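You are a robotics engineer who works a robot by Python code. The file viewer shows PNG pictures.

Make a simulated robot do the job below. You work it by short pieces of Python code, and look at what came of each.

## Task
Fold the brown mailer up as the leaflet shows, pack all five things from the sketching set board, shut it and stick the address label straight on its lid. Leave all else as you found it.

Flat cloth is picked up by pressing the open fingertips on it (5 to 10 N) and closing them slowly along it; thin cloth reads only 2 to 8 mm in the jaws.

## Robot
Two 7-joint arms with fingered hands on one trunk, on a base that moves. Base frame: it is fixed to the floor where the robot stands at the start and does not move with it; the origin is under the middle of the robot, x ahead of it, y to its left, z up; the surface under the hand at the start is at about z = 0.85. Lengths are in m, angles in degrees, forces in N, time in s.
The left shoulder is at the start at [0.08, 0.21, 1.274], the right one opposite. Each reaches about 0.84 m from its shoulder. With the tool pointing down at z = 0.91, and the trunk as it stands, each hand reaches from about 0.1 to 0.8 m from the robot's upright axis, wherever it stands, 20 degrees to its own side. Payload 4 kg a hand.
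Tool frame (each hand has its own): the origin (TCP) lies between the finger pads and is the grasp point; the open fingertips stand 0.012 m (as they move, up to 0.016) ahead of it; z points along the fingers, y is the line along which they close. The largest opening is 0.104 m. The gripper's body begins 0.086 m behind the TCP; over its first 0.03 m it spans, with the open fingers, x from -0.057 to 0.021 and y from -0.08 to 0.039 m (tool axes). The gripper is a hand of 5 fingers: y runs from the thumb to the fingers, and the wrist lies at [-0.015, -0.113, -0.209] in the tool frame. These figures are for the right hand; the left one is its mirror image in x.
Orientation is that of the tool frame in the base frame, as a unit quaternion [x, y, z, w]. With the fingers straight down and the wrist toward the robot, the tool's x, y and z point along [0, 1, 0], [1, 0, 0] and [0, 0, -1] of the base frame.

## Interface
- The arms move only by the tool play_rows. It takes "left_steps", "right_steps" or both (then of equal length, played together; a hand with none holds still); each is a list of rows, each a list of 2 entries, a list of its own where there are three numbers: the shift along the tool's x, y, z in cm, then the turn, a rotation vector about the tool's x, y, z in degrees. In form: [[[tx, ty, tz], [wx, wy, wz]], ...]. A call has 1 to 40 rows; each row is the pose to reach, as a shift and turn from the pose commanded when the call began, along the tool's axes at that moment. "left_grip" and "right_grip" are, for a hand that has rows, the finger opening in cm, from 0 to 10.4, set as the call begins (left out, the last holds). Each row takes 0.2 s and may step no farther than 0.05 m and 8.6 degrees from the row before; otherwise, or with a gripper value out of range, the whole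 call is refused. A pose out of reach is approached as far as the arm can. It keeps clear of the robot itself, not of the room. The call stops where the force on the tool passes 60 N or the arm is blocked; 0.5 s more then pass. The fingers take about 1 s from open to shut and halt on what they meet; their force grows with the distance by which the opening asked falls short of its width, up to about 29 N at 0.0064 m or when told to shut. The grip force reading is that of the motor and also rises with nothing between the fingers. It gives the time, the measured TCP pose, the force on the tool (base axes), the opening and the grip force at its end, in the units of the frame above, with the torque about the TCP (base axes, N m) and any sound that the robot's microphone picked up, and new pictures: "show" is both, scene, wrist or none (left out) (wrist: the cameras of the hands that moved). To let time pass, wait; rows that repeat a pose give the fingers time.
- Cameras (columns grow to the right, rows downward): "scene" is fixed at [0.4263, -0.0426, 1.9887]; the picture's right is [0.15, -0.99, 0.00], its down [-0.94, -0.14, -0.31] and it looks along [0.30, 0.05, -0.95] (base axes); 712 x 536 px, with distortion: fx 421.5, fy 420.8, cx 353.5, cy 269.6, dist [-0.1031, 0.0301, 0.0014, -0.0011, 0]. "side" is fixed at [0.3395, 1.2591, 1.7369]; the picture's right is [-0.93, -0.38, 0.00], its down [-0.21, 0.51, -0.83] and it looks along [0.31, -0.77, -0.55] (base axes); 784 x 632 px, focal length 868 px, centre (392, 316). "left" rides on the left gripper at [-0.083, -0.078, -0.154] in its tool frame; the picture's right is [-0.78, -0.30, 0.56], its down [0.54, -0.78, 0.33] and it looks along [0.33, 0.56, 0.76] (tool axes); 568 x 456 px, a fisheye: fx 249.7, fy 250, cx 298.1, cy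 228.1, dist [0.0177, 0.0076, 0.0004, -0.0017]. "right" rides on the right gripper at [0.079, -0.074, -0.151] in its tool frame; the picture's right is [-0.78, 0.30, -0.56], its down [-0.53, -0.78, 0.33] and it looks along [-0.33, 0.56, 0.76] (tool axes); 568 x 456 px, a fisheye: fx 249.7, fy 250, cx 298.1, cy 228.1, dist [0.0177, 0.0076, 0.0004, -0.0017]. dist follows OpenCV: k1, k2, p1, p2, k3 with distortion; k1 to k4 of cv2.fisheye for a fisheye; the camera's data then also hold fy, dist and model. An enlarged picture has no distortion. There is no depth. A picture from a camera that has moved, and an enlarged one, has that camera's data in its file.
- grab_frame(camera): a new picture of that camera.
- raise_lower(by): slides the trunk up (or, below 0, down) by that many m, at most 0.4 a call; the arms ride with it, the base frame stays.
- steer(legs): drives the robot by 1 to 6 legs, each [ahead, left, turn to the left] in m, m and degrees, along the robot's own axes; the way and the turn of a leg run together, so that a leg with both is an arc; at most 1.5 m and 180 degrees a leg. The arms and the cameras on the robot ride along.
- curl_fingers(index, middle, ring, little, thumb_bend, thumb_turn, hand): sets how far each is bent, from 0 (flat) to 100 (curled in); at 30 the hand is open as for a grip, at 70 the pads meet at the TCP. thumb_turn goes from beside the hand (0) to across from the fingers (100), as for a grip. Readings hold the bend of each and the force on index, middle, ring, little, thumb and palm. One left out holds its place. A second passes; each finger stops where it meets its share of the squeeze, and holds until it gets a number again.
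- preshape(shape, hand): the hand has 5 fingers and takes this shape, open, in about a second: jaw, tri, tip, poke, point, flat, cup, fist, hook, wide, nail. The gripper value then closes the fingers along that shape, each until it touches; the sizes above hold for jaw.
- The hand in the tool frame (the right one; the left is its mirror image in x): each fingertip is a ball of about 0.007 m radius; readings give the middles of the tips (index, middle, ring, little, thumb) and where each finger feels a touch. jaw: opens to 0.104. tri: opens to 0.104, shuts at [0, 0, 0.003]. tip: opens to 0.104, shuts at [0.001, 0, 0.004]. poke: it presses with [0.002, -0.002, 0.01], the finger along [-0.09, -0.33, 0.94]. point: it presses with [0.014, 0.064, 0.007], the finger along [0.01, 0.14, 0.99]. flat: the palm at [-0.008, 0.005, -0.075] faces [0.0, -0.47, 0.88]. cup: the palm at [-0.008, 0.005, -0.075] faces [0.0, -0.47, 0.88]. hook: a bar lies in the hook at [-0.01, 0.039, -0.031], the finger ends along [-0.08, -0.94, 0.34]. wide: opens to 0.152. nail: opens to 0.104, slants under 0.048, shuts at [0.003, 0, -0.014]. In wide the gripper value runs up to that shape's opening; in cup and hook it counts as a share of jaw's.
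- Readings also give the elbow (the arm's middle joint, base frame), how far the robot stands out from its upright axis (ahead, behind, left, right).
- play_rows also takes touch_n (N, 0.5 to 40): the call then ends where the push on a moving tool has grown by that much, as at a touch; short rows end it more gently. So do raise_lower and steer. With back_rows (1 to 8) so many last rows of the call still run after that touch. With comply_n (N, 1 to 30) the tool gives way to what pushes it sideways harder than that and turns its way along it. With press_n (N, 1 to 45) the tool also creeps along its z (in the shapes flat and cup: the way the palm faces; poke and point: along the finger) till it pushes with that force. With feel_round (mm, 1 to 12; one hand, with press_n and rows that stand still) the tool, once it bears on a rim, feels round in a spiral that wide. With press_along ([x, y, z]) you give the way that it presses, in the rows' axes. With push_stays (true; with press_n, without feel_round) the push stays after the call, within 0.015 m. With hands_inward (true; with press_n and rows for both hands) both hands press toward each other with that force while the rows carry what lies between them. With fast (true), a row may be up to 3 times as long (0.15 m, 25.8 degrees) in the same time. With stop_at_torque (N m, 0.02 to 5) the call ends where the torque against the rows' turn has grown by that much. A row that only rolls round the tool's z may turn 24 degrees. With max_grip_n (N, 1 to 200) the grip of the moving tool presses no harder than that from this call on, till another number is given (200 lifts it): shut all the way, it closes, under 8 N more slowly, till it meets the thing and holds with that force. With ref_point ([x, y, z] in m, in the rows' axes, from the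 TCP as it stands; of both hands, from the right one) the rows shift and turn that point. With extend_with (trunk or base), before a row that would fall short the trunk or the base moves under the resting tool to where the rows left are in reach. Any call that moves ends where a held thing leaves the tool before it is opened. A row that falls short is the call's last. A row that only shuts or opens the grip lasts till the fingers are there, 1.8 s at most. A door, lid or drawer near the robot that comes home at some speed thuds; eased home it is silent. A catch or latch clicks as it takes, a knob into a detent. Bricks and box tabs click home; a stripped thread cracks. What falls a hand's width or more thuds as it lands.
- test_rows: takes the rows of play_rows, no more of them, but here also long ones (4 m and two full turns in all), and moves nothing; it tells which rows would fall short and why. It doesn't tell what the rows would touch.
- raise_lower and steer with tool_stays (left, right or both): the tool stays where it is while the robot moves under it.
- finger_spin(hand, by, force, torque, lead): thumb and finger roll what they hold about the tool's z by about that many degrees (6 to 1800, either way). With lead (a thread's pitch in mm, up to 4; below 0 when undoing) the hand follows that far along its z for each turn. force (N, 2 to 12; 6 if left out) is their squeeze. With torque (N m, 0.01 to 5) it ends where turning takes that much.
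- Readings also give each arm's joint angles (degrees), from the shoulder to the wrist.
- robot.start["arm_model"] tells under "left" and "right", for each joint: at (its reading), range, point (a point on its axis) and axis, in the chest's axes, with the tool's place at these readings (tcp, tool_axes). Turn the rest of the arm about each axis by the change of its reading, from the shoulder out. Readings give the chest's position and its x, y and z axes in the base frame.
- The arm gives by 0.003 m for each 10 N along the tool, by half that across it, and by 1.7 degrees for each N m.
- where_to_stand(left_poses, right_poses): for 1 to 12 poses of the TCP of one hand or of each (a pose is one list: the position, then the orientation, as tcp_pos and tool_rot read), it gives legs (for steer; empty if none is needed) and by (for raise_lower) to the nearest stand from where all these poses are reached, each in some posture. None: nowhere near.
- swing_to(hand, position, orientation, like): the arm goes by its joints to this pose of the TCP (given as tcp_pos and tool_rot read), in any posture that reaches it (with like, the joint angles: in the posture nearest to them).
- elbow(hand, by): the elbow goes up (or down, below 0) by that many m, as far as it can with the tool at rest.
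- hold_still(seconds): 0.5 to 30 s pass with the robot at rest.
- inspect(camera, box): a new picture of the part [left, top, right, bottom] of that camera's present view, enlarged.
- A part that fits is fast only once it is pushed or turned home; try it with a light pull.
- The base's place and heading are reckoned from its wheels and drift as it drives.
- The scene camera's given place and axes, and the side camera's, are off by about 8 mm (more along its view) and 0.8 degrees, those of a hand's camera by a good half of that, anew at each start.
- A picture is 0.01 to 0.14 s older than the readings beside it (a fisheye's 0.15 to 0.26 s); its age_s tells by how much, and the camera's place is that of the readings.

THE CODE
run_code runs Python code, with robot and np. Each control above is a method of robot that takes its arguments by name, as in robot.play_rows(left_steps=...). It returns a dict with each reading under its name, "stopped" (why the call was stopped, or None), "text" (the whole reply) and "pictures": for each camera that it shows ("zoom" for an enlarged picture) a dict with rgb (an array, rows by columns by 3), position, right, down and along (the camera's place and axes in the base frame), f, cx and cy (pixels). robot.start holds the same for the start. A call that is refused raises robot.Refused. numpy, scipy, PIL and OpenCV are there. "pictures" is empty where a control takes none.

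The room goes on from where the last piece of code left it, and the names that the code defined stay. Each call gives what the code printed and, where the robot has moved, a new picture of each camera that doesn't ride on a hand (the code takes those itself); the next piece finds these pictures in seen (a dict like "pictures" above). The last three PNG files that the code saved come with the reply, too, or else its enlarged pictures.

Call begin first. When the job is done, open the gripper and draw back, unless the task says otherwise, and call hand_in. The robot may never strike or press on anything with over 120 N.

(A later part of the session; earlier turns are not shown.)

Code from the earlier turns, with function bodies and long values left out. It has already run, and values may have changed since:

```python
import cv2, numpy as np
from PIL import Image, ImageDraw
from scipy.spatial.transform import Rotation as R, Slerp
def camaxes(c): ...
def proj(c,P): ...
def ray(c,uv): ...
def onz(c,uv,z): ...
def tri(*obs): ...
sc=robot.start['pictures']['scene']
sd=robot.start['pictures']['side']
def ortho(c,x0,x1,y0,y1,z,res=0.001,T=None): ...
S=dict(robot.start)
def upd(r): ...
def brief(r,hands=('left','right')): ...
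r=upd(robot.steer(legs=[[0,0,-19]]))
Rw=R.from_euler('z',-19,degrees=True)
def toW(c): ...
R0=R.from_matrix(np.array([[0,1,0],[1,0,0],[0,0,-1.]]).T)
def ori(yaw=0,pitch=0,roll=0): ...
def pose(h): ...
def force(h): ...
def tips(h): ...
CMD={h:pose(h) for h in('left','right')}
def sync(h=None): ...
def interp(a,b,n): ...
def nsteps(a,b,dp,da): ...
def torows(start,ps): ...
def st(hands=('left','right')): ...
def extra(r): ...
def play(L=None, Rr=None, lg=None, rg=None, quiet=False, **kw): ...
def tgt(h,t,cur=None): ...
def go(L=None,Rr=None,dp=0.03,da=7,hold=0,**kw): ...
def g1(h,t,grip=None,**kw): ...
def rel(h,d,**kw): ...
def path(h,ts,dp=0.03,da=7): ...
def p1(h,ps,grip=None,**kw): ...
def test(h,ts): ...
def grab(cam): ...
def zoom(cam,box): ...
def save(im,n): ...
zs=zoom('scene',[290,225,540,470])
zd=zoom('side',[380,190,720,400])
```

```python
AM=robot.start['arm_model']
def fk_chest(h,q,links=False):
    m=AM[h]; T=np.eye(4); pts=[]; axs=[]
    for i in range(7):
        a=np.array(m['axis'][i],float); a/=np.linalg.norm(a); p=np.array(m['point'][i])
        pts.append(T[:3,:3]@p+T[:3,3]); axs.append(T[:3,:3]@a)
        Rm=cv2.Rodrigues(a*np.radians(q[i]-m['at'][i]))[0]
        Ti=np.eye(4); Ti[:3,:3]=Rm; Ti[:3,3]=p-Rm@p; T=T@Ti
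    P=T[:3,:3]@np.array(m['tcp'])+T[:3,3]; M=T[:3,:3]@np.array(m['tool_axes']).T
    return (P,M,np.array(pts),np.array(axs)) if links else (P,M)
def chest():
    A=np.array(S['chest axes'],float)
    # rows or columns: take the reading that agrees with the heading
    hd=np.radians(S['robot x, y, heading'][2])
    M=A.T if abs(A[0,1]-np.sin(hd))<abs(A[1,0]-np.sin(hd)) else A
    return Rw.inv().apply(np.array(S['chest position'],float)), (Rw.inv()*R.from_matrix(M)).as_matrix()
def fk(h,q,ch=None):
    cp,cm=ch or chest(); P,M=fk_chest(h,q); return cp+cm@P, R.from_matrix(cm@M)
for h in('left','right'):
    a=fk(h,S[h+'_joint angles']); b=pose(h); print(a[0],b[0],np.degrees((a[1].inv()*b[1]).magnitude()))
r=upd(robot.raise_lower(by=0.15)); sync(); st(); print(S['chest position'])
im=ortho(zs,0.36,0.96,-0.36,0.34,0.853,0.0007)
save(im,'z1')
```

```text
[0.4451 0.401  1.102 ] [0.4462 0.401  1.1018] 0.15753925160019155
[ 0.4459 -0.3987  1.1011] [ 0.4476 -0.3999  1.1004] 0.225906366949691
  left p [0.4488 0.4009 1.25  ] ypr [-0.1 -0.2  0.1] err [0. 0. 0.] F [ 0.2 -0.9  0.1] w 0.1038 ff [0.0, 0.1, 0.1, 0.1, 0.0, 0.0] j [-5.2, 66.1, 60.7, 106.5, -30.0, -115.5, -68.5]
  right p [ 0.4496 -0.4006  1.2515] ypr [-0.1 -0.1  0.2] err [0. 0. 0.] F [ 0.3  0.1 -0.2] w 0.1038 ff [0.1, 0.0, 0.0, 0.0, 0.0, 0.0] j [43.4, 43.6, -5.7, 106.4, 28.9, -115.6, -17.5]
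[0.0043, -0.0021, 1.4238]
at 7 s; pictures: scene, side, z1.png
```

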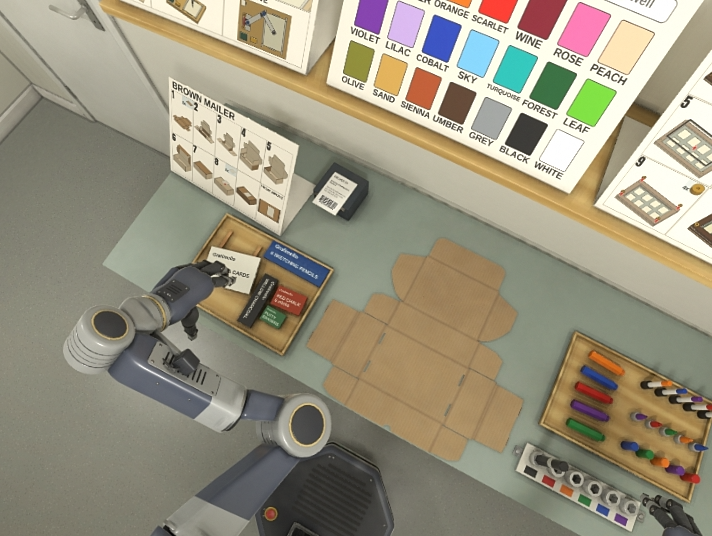

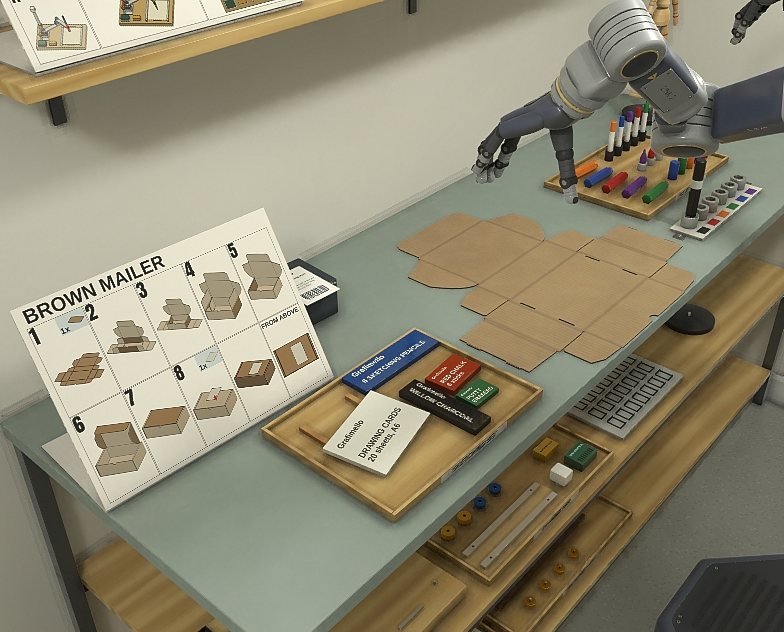

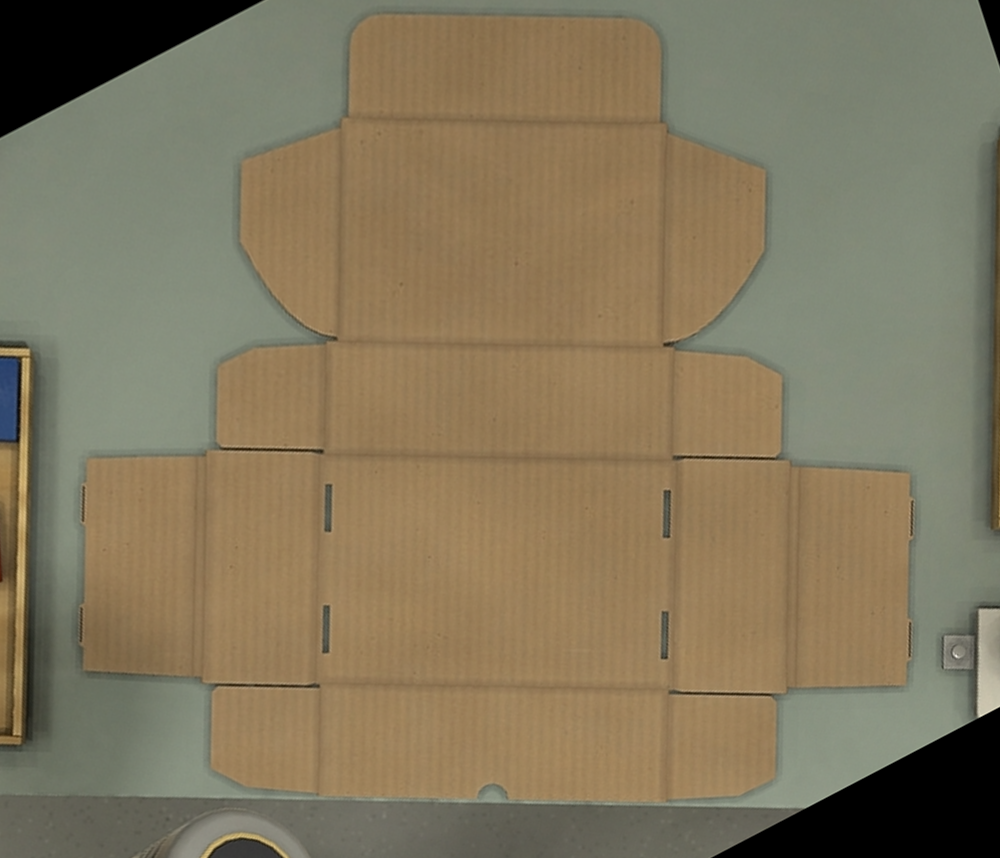

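```python
def ik(h,p,r,q0,ch=None,qpref=None,it=80,w=0.02):
    cp,cm=ch or chest(); pt=cm.T@(np.array(p)-cp); Mt=cm.T@r.as_matrix()
    rng=np.array(AM[h]['range']); q=np.array(q0,float)
    for i in range(it):
        P,M,pts,axs=fk_chest(h,q,True)
        e=np.r_[pt-P,0.25*cv2.Rodrigues(Mt@M.T)[0].ravel()]
        J=np.vstack([np.cross(axs,P-pts).T,0.25*axs.T])
        Ji=J.T@np.linalg.inv(J@J.T+1e-4*np.eye(6))
        mid=rng.mean(1); half=(rng[:,1]-rng[:,0])/2
        g=-((q-mid)/half)**7*0.3
        if qpref is not None: g=g+np.radians(np.array(qpref)-q)*0.2
        if i>it-12: g=g*0
        dq=np.degrees(Ji@e+(np.eye(7)-Ji@J)@g); dq*=min(1,12/np.abs(dq).max()) if np.abs(dq).max()>0 else 1
        q=np.clip(q+dq,rng[:,0]+1,rng[:,1]-1)
    P,M,pts,axs=fk_chest(h,q,True)
    return q,np.linalg.norm(pt-P),np.degrees(np.linalg.norm(cv2.Rodrigues(Mt@M.T)[0])),cp+pts@cm.T
def swing(h,p,r,like=None):
    a=dict(hand=h,position=[float(x) for x in Rw.apply(np.array(p,float))],orientation=[float(x) for x in (Rw*r).as_quat()])
    if like is not None: a['like']=[float(x) for x in like]
    rr=upd(robot.swing_to(**a)); extra(rr); CMD[h]=(np.array(p,float),r)
    if rr['stopped'] or np.linalg.norm(pose(h)[0]-CMD[h][0])>0.006: print('swing',rr['stopped'],pose(h)[0]-CMD[h][0]); sync(h)
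    st((h,)); return rr
Q0={'left':[10,30,-10,90,5,-70,0],'right':[10,30,-10,90,5,-70,0]}
for h,s in(('left',1),('right',-1)):
    q,e1,e2,pts=ik(h,[0.52,0.2*s,1.05],ori(),Q0[h]); print(q,e1,e2,pts[3])
    swing(h,[0.52,0.2*s,1.05],ori(),q)
CAL=[]
for h in('left','right'):
    c=grab(h); CAL.append((h,c,pose(h))); save(c,h)
```

```text
[ 10.5557  14.4345 -11.2171  97.808    2.0197 -74.9692   1.5305] 1.2412670766236366e-16 0.0 [0.1358 0.2236 1.1285]
  left p [0.5196 0.1992 1.0496] ypr [ 0.  -0.1  0.1] err [-0.4 -0.8 -0.4] F [-0.6 -0.1 -0.7] w 0.1038 ff [0.1, 0.0, 0.0, 0.1, 0.0, 0.0] j [10.8, 14.2, -11.5, 98.2, 2.0, -75.0, 1.7]
[ 10.2206  14.8092 -11.4034  97.4949   1.9643 -75.0389   1.7703] 5.551115123125783e-17 0.0 [ 0.1361 -0.2248  1.1283]
  right p [ 0.5206 -0.1997  1.0506] ypr [-0.1 -0.1 -0.2] err [0.6 0.3 0.6] F [ 0.5 -0.5  0.1] w 0.1038 ff [0.1, 0.1, 0.0, 0.0, 0.0, 0.0] j [12.7, 14.7, -14.5, 98.0, 2.1, -75.3, 2.6]
at 12 s; pictures: scene, side, left.png, right.png
```

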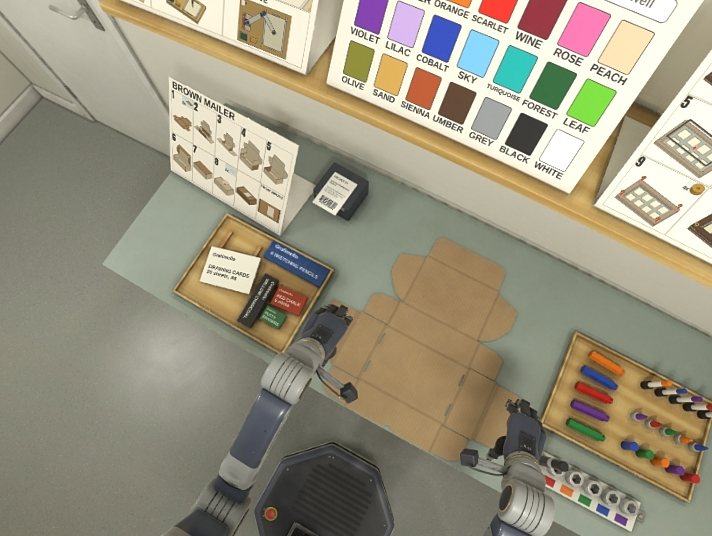

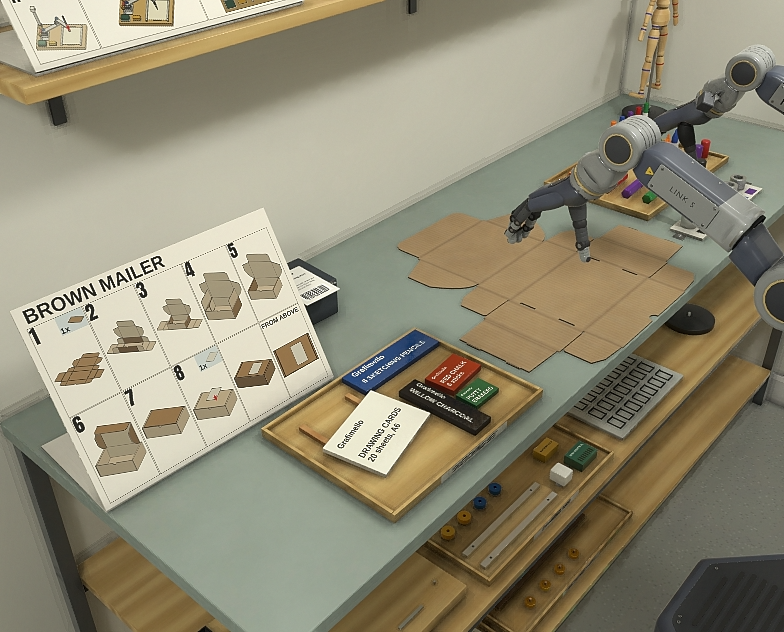

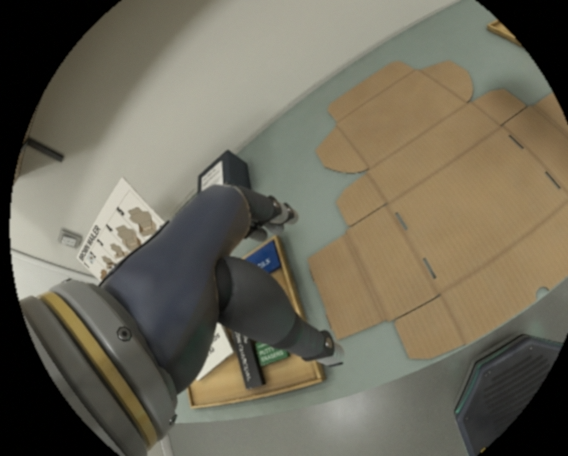

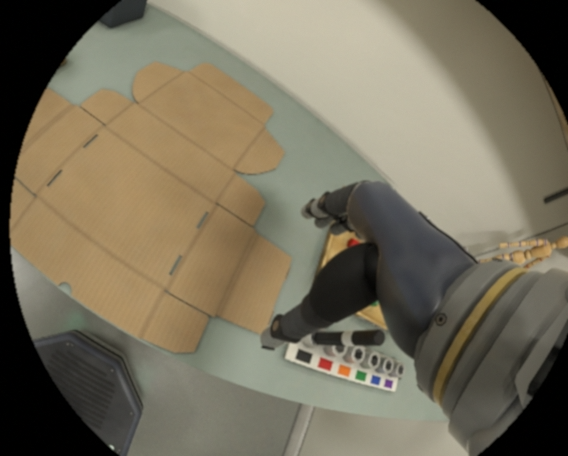

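```python
def snapcal():
    robot.hold_still(seconds=0.5)
    for h in('left','right'):
        c=grab(h); CAL.append((h,c,pose(h)))
for (x,y,z,yaw,pit) in [(0.62,0.17,1.0,-25,-10),(0.55,0.22,0.97,-40,0),(0.66,0.22,1.08,-50,-15),(0.50,0.15,1.08,10,-20)]:
    go(L=([x,y,z],ori(yaw,pit)),Rr=([x,-y,z],ori(-yaw,pit)))
    snapcal()
ims=[ortho(c,0.36,0.96,-0.36,0.34,0.853,0.0018) for h,c,p in CAL]
save(np.vstack([np.hstack(ims[0::2]),np.hstack(ims[1::2])]),'z1')
```

```text
>> left joints allow a turn about the tool's z of: [50.0, -100.0]
  >> right joints allow a turn about the tool's z of: [100.0, -50.0]
  left p [0.6201 0.1686 0.9994] ypr [-24.9  -9.8  -0.1] err [ 0.1 -1.4 -0.6] F [ 0.2  0.5 -0.4] w 0.1038 ff [0.0, 0.1, 0.0, 0.1, 0.1, 0.1] j [7.6, 40.2, -13.6, 55.6, 19.0, -69.6, -22.6]
  right p [ 0.6214 -0.1677  0.9995] ypr [ 25.1 -10.1   0.3] err [ 1.4  2.3 -0.5] F [ 0.5 -1.2 -0.5] w 0.1038 ff [0.0, 0.1, 0.0, 0.0, 0.0, 0.0] j [7.5, 40.9, -14.3, 54.5, 19.5, -69.3, -22.6]
  >> left joints allow a turn about the tool's z of: [80.0, -170.0]
  >> right joints allow a turn about the tool's z of: [170.0, -70.0]
  left p [0.5494 0.22   0.9702] ypr [-39.8   0.1  -0.1] err [-0.6 -0.   0.2] F [ 1.1 -0.1 -0.4] w 0.1038 ff [0.0, 0.1, 0.0, 0.0, 0.0, 0.0] j [20.9, 24.0, -10.6, 70.1, 34.0, -70.7, -54.8]
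  right p [ 0.552  -0.22    0.9695] ypr [40.   0.2 -0.3] err [ 2.   0.  -0.5] F [-0.1  0.1 -0.2] w 0.1038 ff [0.0, 0.0, 0.0, 0.0, 0.1, 0.1] j [21.0, 24.3, -11.3, 69.4, 34.3, -70.0, -55.1]
  >> left joints allow a turn about the tool's z of: [10.0, -120.0]
  >> right joints allow a turn about the tool's z of: [120.0, -10.0]
  left p [0.6601 0.2202 1.0811] ypr [-49.7 -15.   -0.2] err [0.1 0.2 1.1] F [-0.4 -0.4 -0.6] w 0.1038 ff [0.0, 0.0, 0.0, 0.1, 0.0, 0.1] j [10.8, 62.9, -14.8, 32.8, 30.9, -81.2, -53.1]
  right p [ 0.6596 -0.221   1.0802] ypr [ 50.1 -15.    0.1] err [-0.4 -1.   0.2] F [-0.1 -0.4 -0.8] w 0.1038 ff [0.0, 0.0, 0.0, 0.0, 0.1, 0.0] j [10.6, 63.6, -15.4, 31.5, 31.5, -80.7, -53.6]
  >> left joints allow a turn about the tool's z of: [130.0, -40.0]
  >> right joints allow a turn about the tool's z of: [40.0, -130.0]
  left p [0.5002 0.1504 1.0796] ypr [ 10.1 -19.9   0.1] err [ 0.2  0.4 -0.4] F [-0.5  0.5 -0.1] w 0.1038 ff [0.1, 0.0, 0.0, 0.0, 0.1, 0.0] j [3.9, 30.2, -15.7, 89.8, 1.9, -102.9, 21.6]
  right p [ 0.5024 -0.1509  1.0806] ypr [ -9.8 -19.8   0. ] err [ 2.4 -0.9  0.6] F [0.2 0.8 0. ] w 0.1038 ff [0.0, 0.0, 0.0, 0.0, 0.0, 0.0] j [4.1, 30.7, -16.4, 89.2, 2.2, -102.6, 21.9]
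at 21 s; pictures: scene, side, z1.png
```

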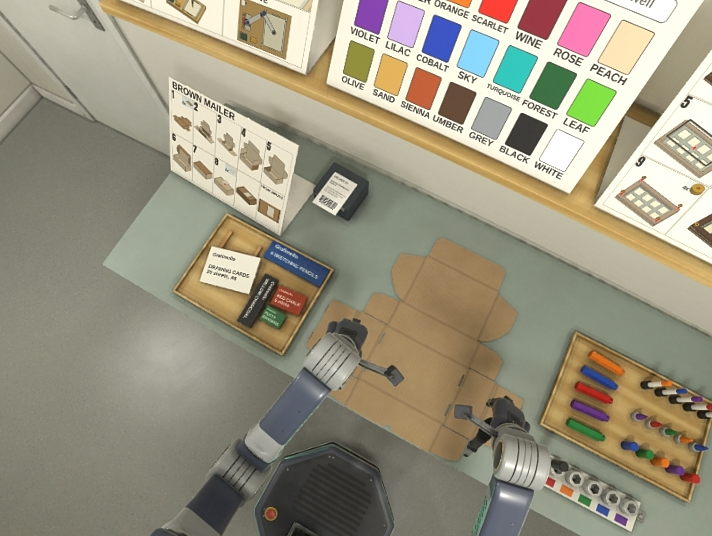

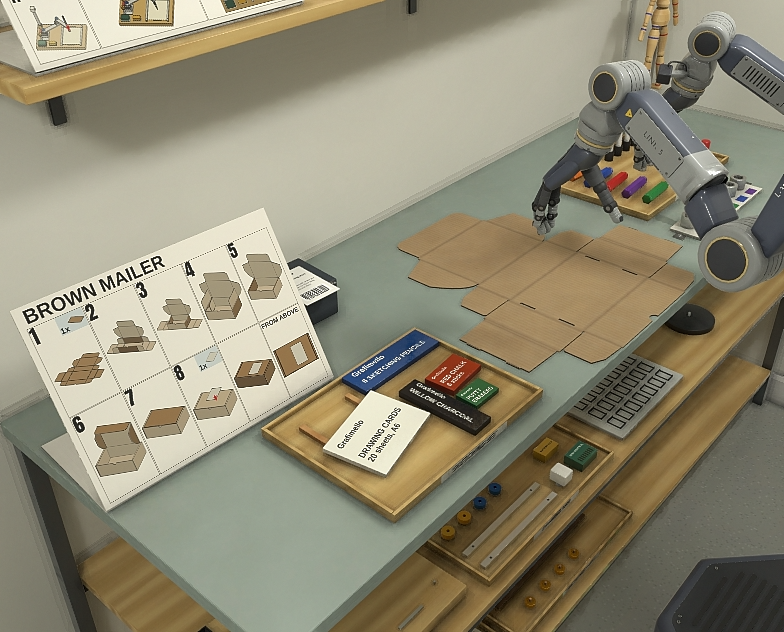

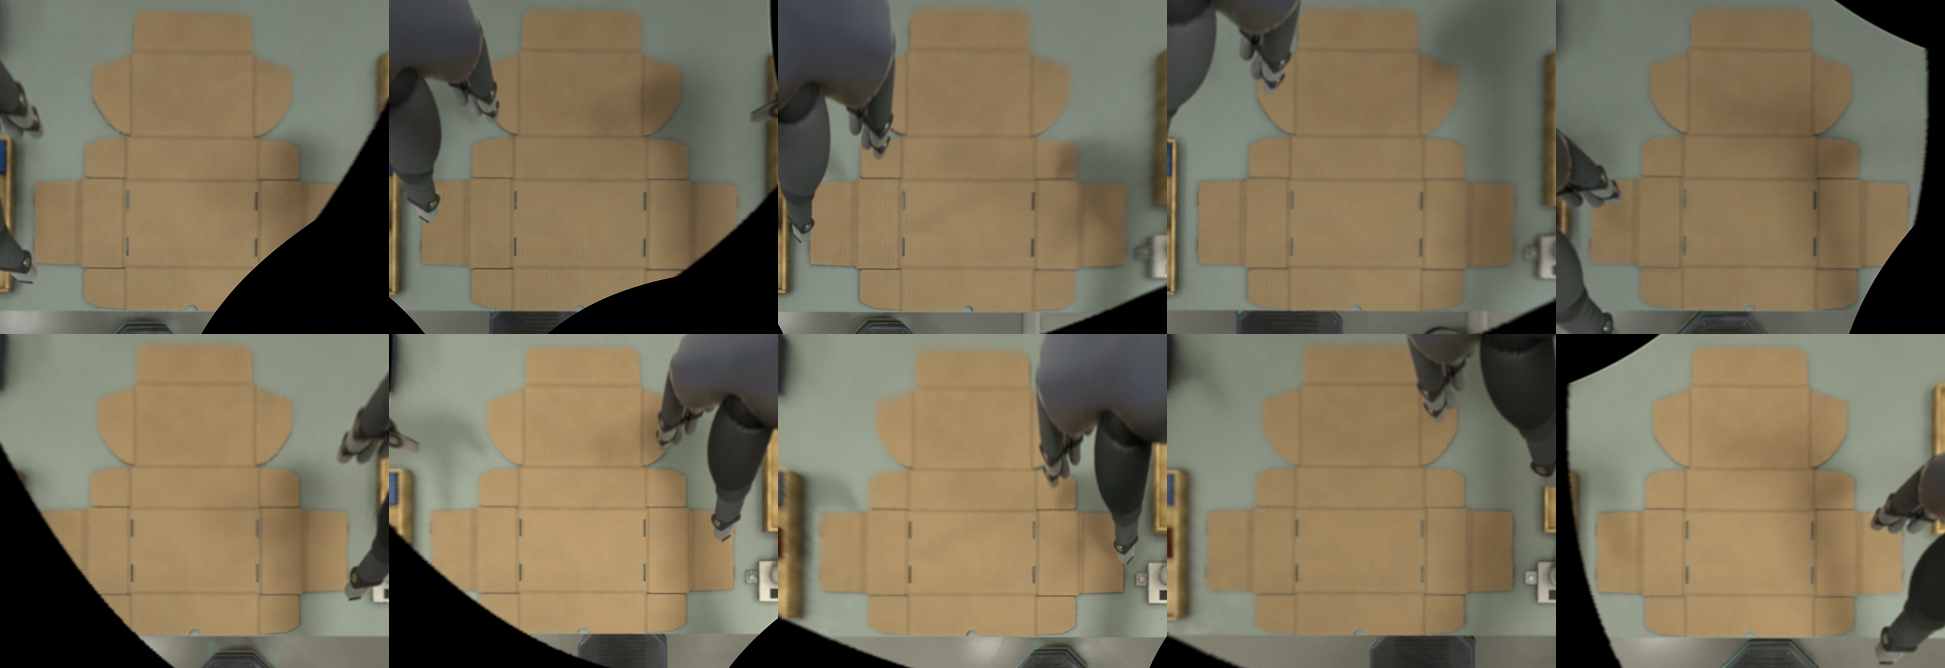

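```python
from scipy.optimize import least_squares
refpx=[(328,507),(326,629),(667,514),(665,635),(492,790),(87,459),(84,670),(909,473),(906,686),(241,161),(765,170),(358,24),(653,28),(217,447),(781,456),(212,688),(775,697),(338,342),(667,345),(343,125),(664,128),(219,365),(782,376),(212,768),(775,778)]
RES=0.0007; Z0=0.853
def px2w(p): return np.array([0.96-RES*p[1],0.34-RES*p[0],Z0])
def feat(im):
    f=im.astype(np.float32); g=f.mean(2); rb=(f[...,0]-f[...,2])/(g+10)*100
    g=cv2.GaussianBlur(g,(0,0),2.0); g=(g-cv2.GaussianBlur(g,(0,0),10))/(cv2.GaussianBlur(g,(0,0),10)+10)*150
    return np.dstack([g,cv2.GaussianBlur(rb,(0,0),2.0)]).astype(np.float32)
ref=feat(ortho(zs,0.34,0.98,-0.38,0.36,Z0,RES)); off=0.02/RES
def match(c,sr=18,thr=0.85):
    F=feat(ortho(c,0.34,0.98,-0.38,0.36,Z0,RES)); F=np.pad(F,((60,60),(60,60),(0,0)),mode='edge'); out={}
    for i,p in enumerate(refpx):
        u,v=int(round(p[0]+off)),int(round(p[1]+off)); hw=30 if i>3 else 34
        T=ref[v-hw:v+hw+1,u-hw:u+hw+1]; W=F[v+60-hw-sr:v+60+hw+sr+1,u+60-hw-sr:u+60+hw+sr+1]
        m=cv2.matchTemplate(W,T,cv2.TM_CCOEFF_NORMED); _,mx,_,(a,b)=cv2.minMaxLoc(m)
        if mx>(thr if i>3 else thr-0.15) and 0<a<2*sr and 0<b<2*sr:
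            da=(m[b,a-1]-m[b,a+1])/(2*(m[b,a-1]-2*mx+m[b,a+1])); db=(m[b-1,a]-m[b+1,a])/(2*(m[b-1,a]-2*mx+m[b+1,a]))
            out[i]=proj(c,px2w((p[0]+a+da-sr,p[1]+b+db-sr)))
    return out
OBS=[(h,c,match(c)) for h,c,p in CAL]
OBS.append(('scene',zs,{i:proj(zs,px2w(p)) for i,p in enumerate(refpx)}))
zd=zoom('side',[380,190,720,400]); OBS.append(('side',zd,match(zd,45,0.75)))
print([len(o[2]) for o in OBS])
NOM={'scene':camaxes(toW(sc)),'side':camaxes(toW(sd))}
def correct(c,name,x):
    c=dict(c); A=camaxes(c)
    if name in NOM: B=NOM[name]
    else: B=A
    Rc=R.from_rotvec(x[3:6]@B); c['position']=c['position']+x[:3]@B
    for k in('right','down','along'): c[k]=Rc.apply(c[k])
    return c
names=['left','right','scene','side']; N=len(refpx); P0=np.array([px2w(p) for p in refpx])
def resid(x):
    C={n:x[6*i:6*i+6] for i,n in enumerate(names)}; P=x[24:].reshape(-1,3); out=[]
    for n,c,o in OBS:
        if not o: continue
        cc=correct(c,n,C[n]); idx=list(o); w={'scene':1.0,'side':0.5}.get(n,1.5)
        out.append(((proj(cc,P[idx])-np.array([o[i] for i in idx]))*w).ravel())
    for n in names:
        s=1 if n in NOM else 0.55
        out.append(C[n][:3]/(0.008*s)); out.append(C[n][3:]/(np.radians(0.8)*s))
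    out.append((P[:,2]-P[:4,2].mean())/0.004)
    return np.concatenate(out)
sol=least_squares(resid,np.r_[np.zeros(24),P0.ravel()],loss='soft_l1',x_scale=0.01)
x=sol.x; COR={n:x[6*i:6*i+6] for i,n in enumerate(names)}; PB=x[24:].reshape(-1,3)
for n in names: print(n,COR[n][:3]*1000,np.degrees(COR[n][3:]))
print(np.sqrt(np.mean(resid(x)**2)))
for p,q in zip(refpx,PB): print(p,q,np.round((q-px2w(p))*1000,1))
```

```text
[19, 15, 19, 10, 21, 8, 19, 12, 22, 14, 25, 24]
left [-7.0798 -3.1491  4.3009] [-0.119   0.3845 -0.3927]
right [  2.9689  -0.1243 -17.5045] [-0.3111  0.0994 -0.2169]
scene [ 2.6135 -0.3156 16.6067] [-0.0259 -0.2868 -0.8769]
side [10.2924  6.2801 -1.4317] [-0.123  -0.2447  0.1882]
0.43204059408294876
(328, 507) [0.6077 0.1133 0.853 ] [ 2.6  2.9 -0. ]
(326, 629) [0.5234 0.1133 0.8532] [3.7 1.5 0.2]
(667, 514) [ 0.6067 -0.1209  0.8531] [6.5 6.  0.1]
(665, 635) [ 0.5232 -0.1208  0.8535] [7.7 4.7 0.5]
(492, 790) [ 0.4143 -0.0034  0.8523] [ 7.3  1.  -0.7]
(87, 459) [0.6382 0.28   0.852 ] [-0.5  0.9 -1. ]
(84, 670) [0.4926 0.28   0.8522] [ 1.6 -1.2 -0.8]
(909, 473) [ 0.6378 -0.2868  0.8533] [8.9 9.5 0.3]
(906, 686) [ 0.4907 -0.2876  0.8534] [10.9  6.6  0.4]
(241, 161) [0.8462 0.177  0.8518] [-1.1  5.7 -1.2]
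(765, 170) [ 0.8453 -0.1846  0.8526] [ 4.3 10.9 -0.4]
(358, 24) [0.9418 0.0977 0.8524] [-1.4  8.3 -0.6]
(653, 28) [ 0.9419 -0.1057  0.8525] [ 1.5 11.4 -0.5]
(217, 447) [0.6483 0.1906 0.8518] [ 1.2  2.5 -1.2]
(781, 456) [ 0.6482 -0.199   0.8526] [ 7.4  7.7 -0.4]
(212, 688) [0.4813 0.1913 0.8521] [ 2.9 -0.3 -0.9]
(775, 697) [ 0.4816 -0.1971  0.8538] [9.5 5.4 0.8]
(338, 342) [0.7223 0.1081 0.8517] [ 1.7  4.7 -1.3]
(667, 345) [ 0.7237 -0.1187  0.8528] [ 5.2  8.2 -0.2]
(343, 125) [0.8717 0.1072 0.8518] [-0.8  7.3 -1.2]
(664, 128) [ 0.8734 -0.1143  0.852 ] [ 3.  10.5 -1. ]
(219, 365) [0.7049 0.1899 0.852 ] [ 0.4  3.2 -1. ]
(782, 376) [ 0.7035 -0.1997  0.8518] [ 6.7  7.7 -1.2]
(212, 768) [0.4266 0.1909 0.8517] [ 4.2 -0.7 -1.3]
(775, 778) [ 0.4257 -0.1982  0.8541] [10.3  4.3  1.1]
at 21 s; pictures: 043_zoom.png
```

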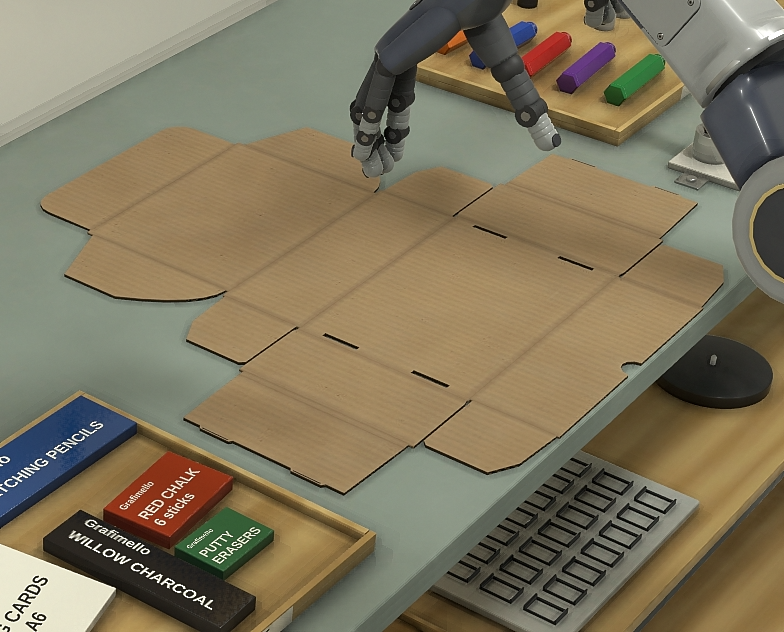

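```python
HN={h:np.array([pose(h)[1].inv().apply(v) for v in camaxes(toW(robot.grab_frame(camera=h)['pictures'][h]))]) for h in('left','right')}
def fix(c,name):
    c=toW(c); B=NOM[name] if name in NOM else pose(name)[1].apply(HN[name]); x=COR[name]
    Rc=R.from_rotvec(x[3:6]@B); c['position']=c['position']+x[:3]@B
    for k in('right','down','along'): c[k]=Rc.apply(c[k])
    return c
def grab(cam): return fix(robot.grab_frame(camera=cam)['pictures'][cam],cam)
def zoom(cam,box): return fix(robot.inspect(camera=cam,box=[int(b) for b in box])['pictures']['zoom'],cam)
FIX={'scene':fix(sc,'scene'),'side':fix(sd,'side')}
def look(cam,P,size=0.15):
    c=FIX[cam] if cam in FIX else grab(cam); P=np.array(P,float)
    u,v=proj(c,P); d=np.linalg.norm(P-c['position']); hw=c['f']*size/d/2; H,W=c['rgb'].shape[:2]
    hw=max(hw,W/12.5); hh=hw*H/W
    u=np.clip(u,hw,W-hw); v=np.clip(v,hh,H-hh)
    return zoom(cam,[max(0,u-hw),max(0,v-hh),min(W,u+hw),min(H,v+hh)])
def shape(h,s):
    r=upd(robot.preshape(shape=s,hand=h)); extra(r); print(h,s,S[h+'_bend'],S[h+'_fingertips'],S[h+'_grip_width']); return r
go(L=([0.55,0.22,1.0],ori()),Rr=([0.50,-0.25,1.05],ori()))
shape('left','nail')
a=look('side',[0.55,0.22,1.04],0.25)
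go(L=CMD['left'],lg=3.0,hold=5); print(S['left_bend'],S['left_fingertips'])
b=look('side',[0.55,0.22,1.02],0.15)
go(L=CMD['left'],lg=0.0,hold=5); print(S['left_bend'],S['left_fingertips'])
c=look('side',[0.55,0.22,1.02],0.15)
save(a,'z1');save(b,'z2');save(c,'z3')
```

```text
>> left joints allow a turn about the tool's z of: [130.0, -140.0]
  >> right joints allow a turn about the tool's z of: [190.0, -190.0]
  left p [0.5505 0.2189 0.9999] ypr [0.  0.  0.3] err [ 0.5 -1.1 -0.1] F [-0.8  0.2  0. ] w 0.1038 ff [0.1, 0.0, 0.0, 0.0, 0.0, 0.1] j [15.1, 16.6, -14.1, 85.4, 4.3, -64.4, -0.7]
  right p [ 0.4993 -0.2489  1.0505] ypr [-0.4 -0.1  0.1] err [-0.7  1.1  0.5] F [-0.8  0.5  1.1] w 0.1038 ff [0.0, 0.1, 0.0, 0.1, 0.0, 0.0] j [20.3, 11.6, -11.9, 101.3, 7.2, -75.9, -7.1]
left nail [31.0, 92.0, 93.0, 93.0, 30.0, 97.0] [[-0.0012, 0.0577, 0.0031], [0.0084, -0.0029, -0.046], [0.0255, -0.0072, -0.0521], [0.0373, -0.0085, -0.0564], [0.0002, -0.059, 0.0019]] 0.1034
  >> left joints allow a turn about the tool's z of: [130.0, -140.0]
  left p [0.5507 0.2188 0.9998] ypr [ 0.  -0.   0.2] err [ 0.7 -1.2 -0.2] F [-0.2 -0.4  0.3] w 0.0302 ff [0.0, 0.0, 0.0, 0.0, 0.0, 0.1] j [15.1, 16.6, -14.1, 85.4, 4.3, -64.4, -0.7]
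[70.0, 93.0, 95.0, 96.0, 50.0, 100.0] [[-0.0019, 0.0221, -0.0134], [0.0092, -0.0044, -0.0473], [0.0254, -0.0074, -0.0553], [0.037, -0.0079, -0.0627], [-0.0015, -0.0225, -0.0151]]
  >> left joints allow a turn about the tool's z of: [130.0, -140.0]
  left p [0.5507 0.2188 0.9998] ypr [ 0.  -0.   0.2] err [ 0.7 -1.2 -0.2] F [ 0.  -0.3  0.4] w 0.0 ff [0.0, 0.1, 0.0, 0.0, 0.0, 0.0] j [15.1, 16.6, -14.1, 85.4, 4.3, -64.4, -0.7]
[77.0, 99.0, 100.0, 100.0, 99.0, 100.0] [[-0.0034, 0.0027, -0.0137], [0.0076, -0.0035, -0.0559], [0.0253, -0.0069, -0.063], [0.0358, -0.0067, -0.0681], [-0.0019, -0.0056, -0.0163]]
at 30 s; pictures: scene, side, z1.png, z2.png, z3.png
```

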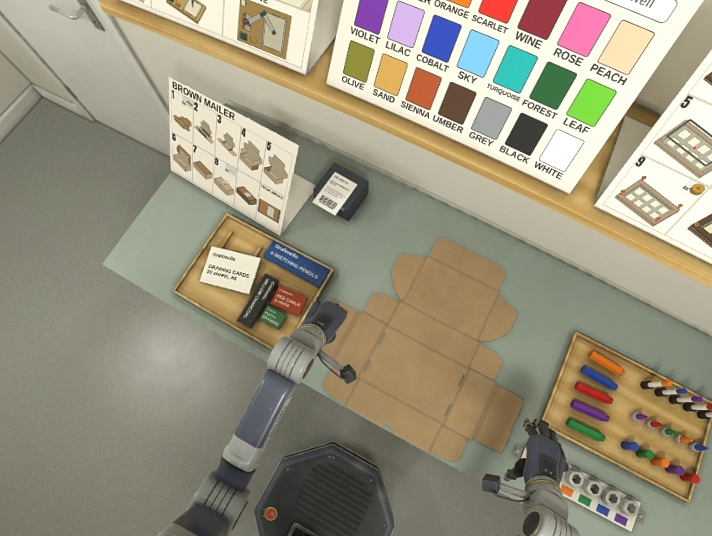

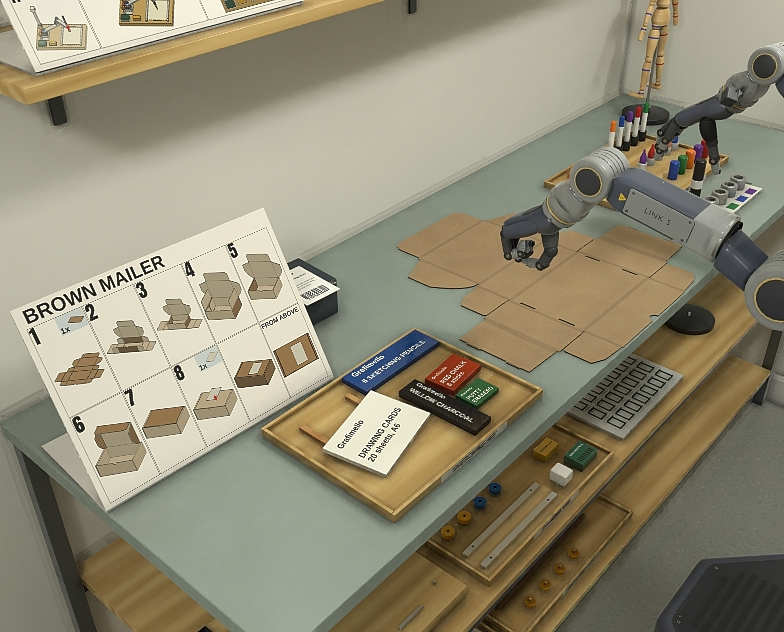

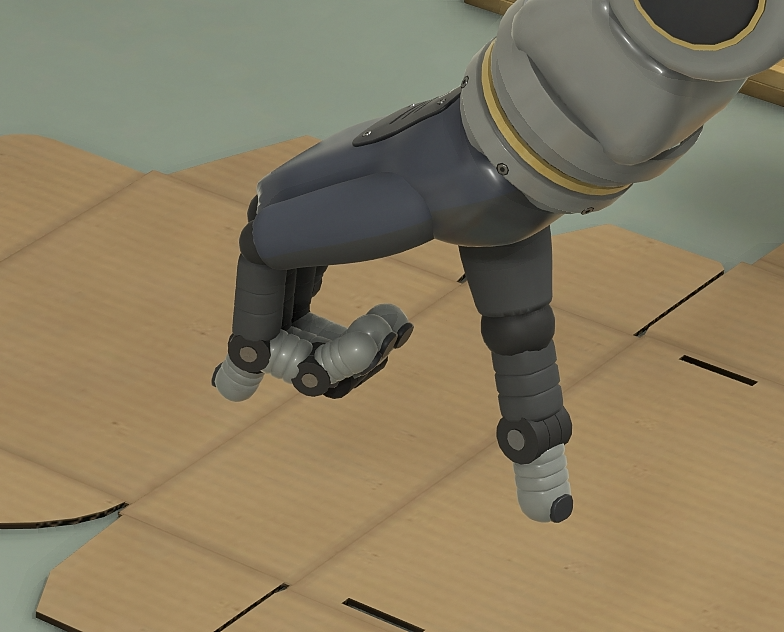

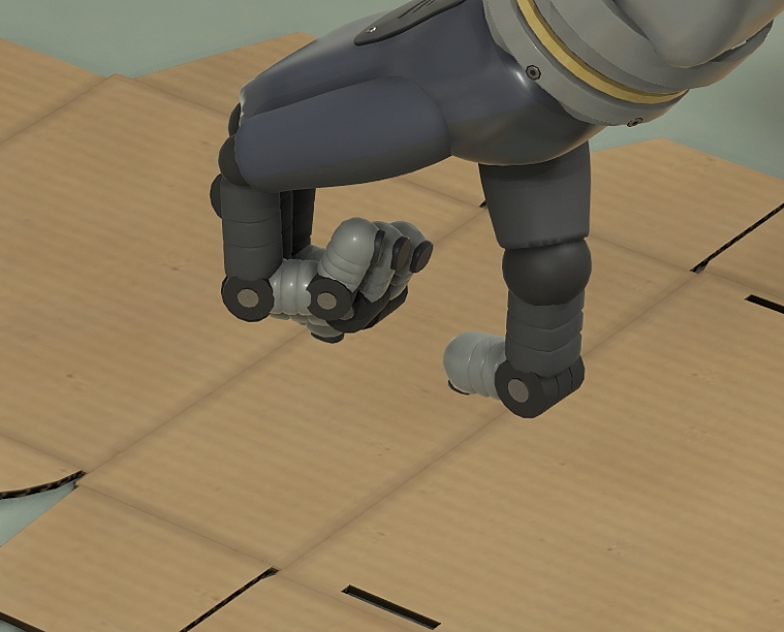

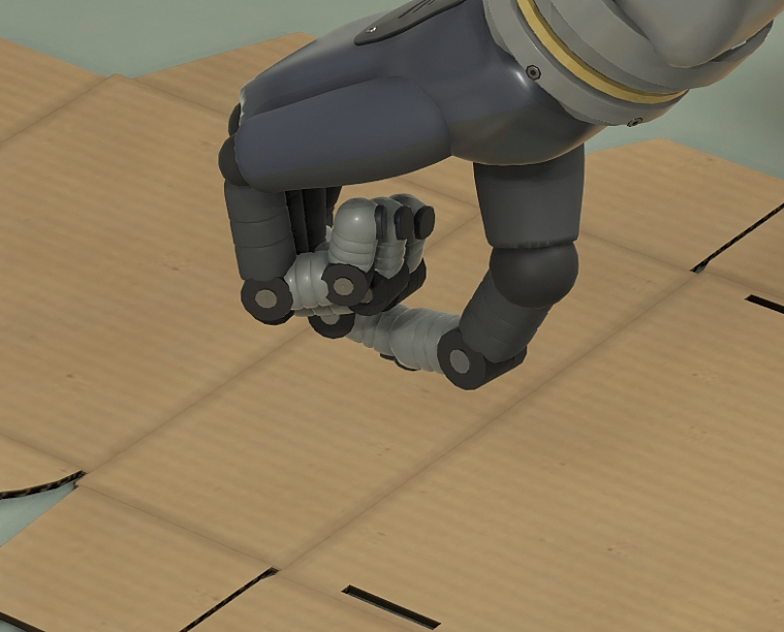

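```python
def curl(h,**k):
    r=upd(robot.curl_fingers(hand=h,**k)); extra(r); return r
shape('left','jaw')
TB=[]; ims=[]
for b in(0,15,30,45,60,70,85,100):
    curl('left',index=b,middle=b,ring=b,little=b,thumb_bend=0,thumb_turn=0)
    TB.append((b,np.array(S['left_fingertips']))); print(b,S['left_bend'],S['left_fingertips'])
    if b in(0,45,70): ims.append(look('side',[0.56,0.22,1.05],0.25)['rgb'])
for s in('hook','poke','point'):
    shape('left',s); ims.append(look('side',[0.56,0.22,1.05],0.25)['rgb'])
def grid(ims,nc=3,s=0.7):
    ims=[i['rgb'] if isinstance(i,dict) else i for i in ims]; H,W=ims[0].shape[:2]
    ims=[cv2.resize(i,(int(W*s),int(H*s)),interpolation=cv2.INTER_AREA) for i in ims]
    while len(ims)%nc: ims.append(ims[0]*0)
    return np.vstack([np.hstack(ims[i:i+nc]) for i in range(0,len(ims),nc)])
save(grid(ims),'z1')
```

```text
left jaw [34.0, 34.0, 34.0, 42.0, 35.0, 99.0] [[-0.0044, 0.0543, 0.0042], [0.0108, 0.0543, 0.0041], [0.028, 0.0549, 0.0018], [0.0441, 0.0454, -0.0143], [0.0002, -0.0546, 0.0032]] 0.0932
0 [11.0, 5.0, 1.0, 13.0, 5.0, 62.0] [[-0.0108, 0.0848, -0.0131], [0.0116, 0.0985, -0.0135], [0.0325, 0.0966, -0.0237], [0.0502, 0.0682, -0.0271], [-0.0534, -0.0767, -0.0187]]
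15 [15.0, 15.0, 15.0, 16.0, 4.0, 18.0] [[-0.0086, 0.0787, -0.0085], [0.0112, 0.0842, -0.0029], [0.0303, 0.0797, -0.0087], [0.0478, 0.0666, -0.0259], [-0.1005, -0.0556, -0.0693]]
30 [31.0, 30.0, 30.0, 30.0, 0.0, 1.0] [[-0.0064, 0.0582, 0.0026], [0.0109, 0.0593, 0.004], [0.0271, 0.0598, -0.0001], [0.0441, 0.057, -0.0204], [-0.1071, -0.0461, -0.0897]]
45 [45.0, 45.0, 45.0, 44.0, 0.0, 1.0] [[-0.0057, 0.0399, 0.0048], [0.0114, 0.04, 0.0041], [0.0281, 0.0399, -0.0006], [0.0433, 0.042, -0.0132], [-0.1071, -0.0461, -0.0897]]
60 [60.0, 60.0, 59.0, 52.0, 0.0, 1.0] [[-0.006, 0.0203, 0.0035], [0.011, 0.0203, 0.0045], [0.0281, 0.0212, 0.0016], [0.0432, 0.0305, -0.0114], [-0.1071, -0.0461, -0.0897]]
70 [70.0, 70.0, 69.0, 68.0, 0.0, 1.0] [[-0.0062, 0.0062, 0.0039], [0.0106, 0.0074, 0.004], [0.028, 0.0077, 0.001], [0.0409, 0.0111, -0.0115], [-0.1071, -0.0461, -0.0897]]
85 [78.0, 81.0, 80.0, 77.0, 0.0, 1.0] [[-0.0039, -0.0093, -0.0092], [0.0097, -0.0131, -0.0167], [0.024, -0.0141, -0.0193], [0.0408, -0.0068, -0.0222], [-0.1071, -0.0461, -0.0897]]
100 [86.0, 94.0, 93.0, 88.0, 0.0, 1.0] [[-0.0038, -0.0171, -0.0287], [0.0094, -0.0167, -0.0459], [0.0226, -0.0224, -0.0473], [0.0315, -0.0192, -0.0429], [-0.1071, -0.0461, -0.0897]]
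left hook [58.0, 49.0, 54.0, 62.0, 34.0, 13.0] [[-0.008, 0.0342, -0.0163], [0.01, 0.0384, -0.0092], [0.0283, 0.0344, -0.0147], [0.0472, 0.025, -0.0275], [-0.0488, 0.0488, -0.0422]] 0.0401
left poke [65.0, 90.0, 92.0, 91.0, 100.0, 95.0] [[-0.0009, 0.0077, 0.0048], [0.0092, -0.003, -0.0423], [0.0256, -0.0069, -0.0503], [0.0392, -0.0088, -0.0539], [-0.0103, 0.0011, -0.0389]] 0.0
left point [27.0, 96.0, 98.0, 95.0, 99.0, 58.0] [[-0.0136, 0.0654, -0.0007], [0.0093, -0.0081, -0.0524], [0.0244, -0.0103, -0.06], [0.0371, -0.0102, -0.0602], [-0.0184, 0.0342, -0.0275]] 0.0
at 45 s; pictures: scene, side, z1.png
```

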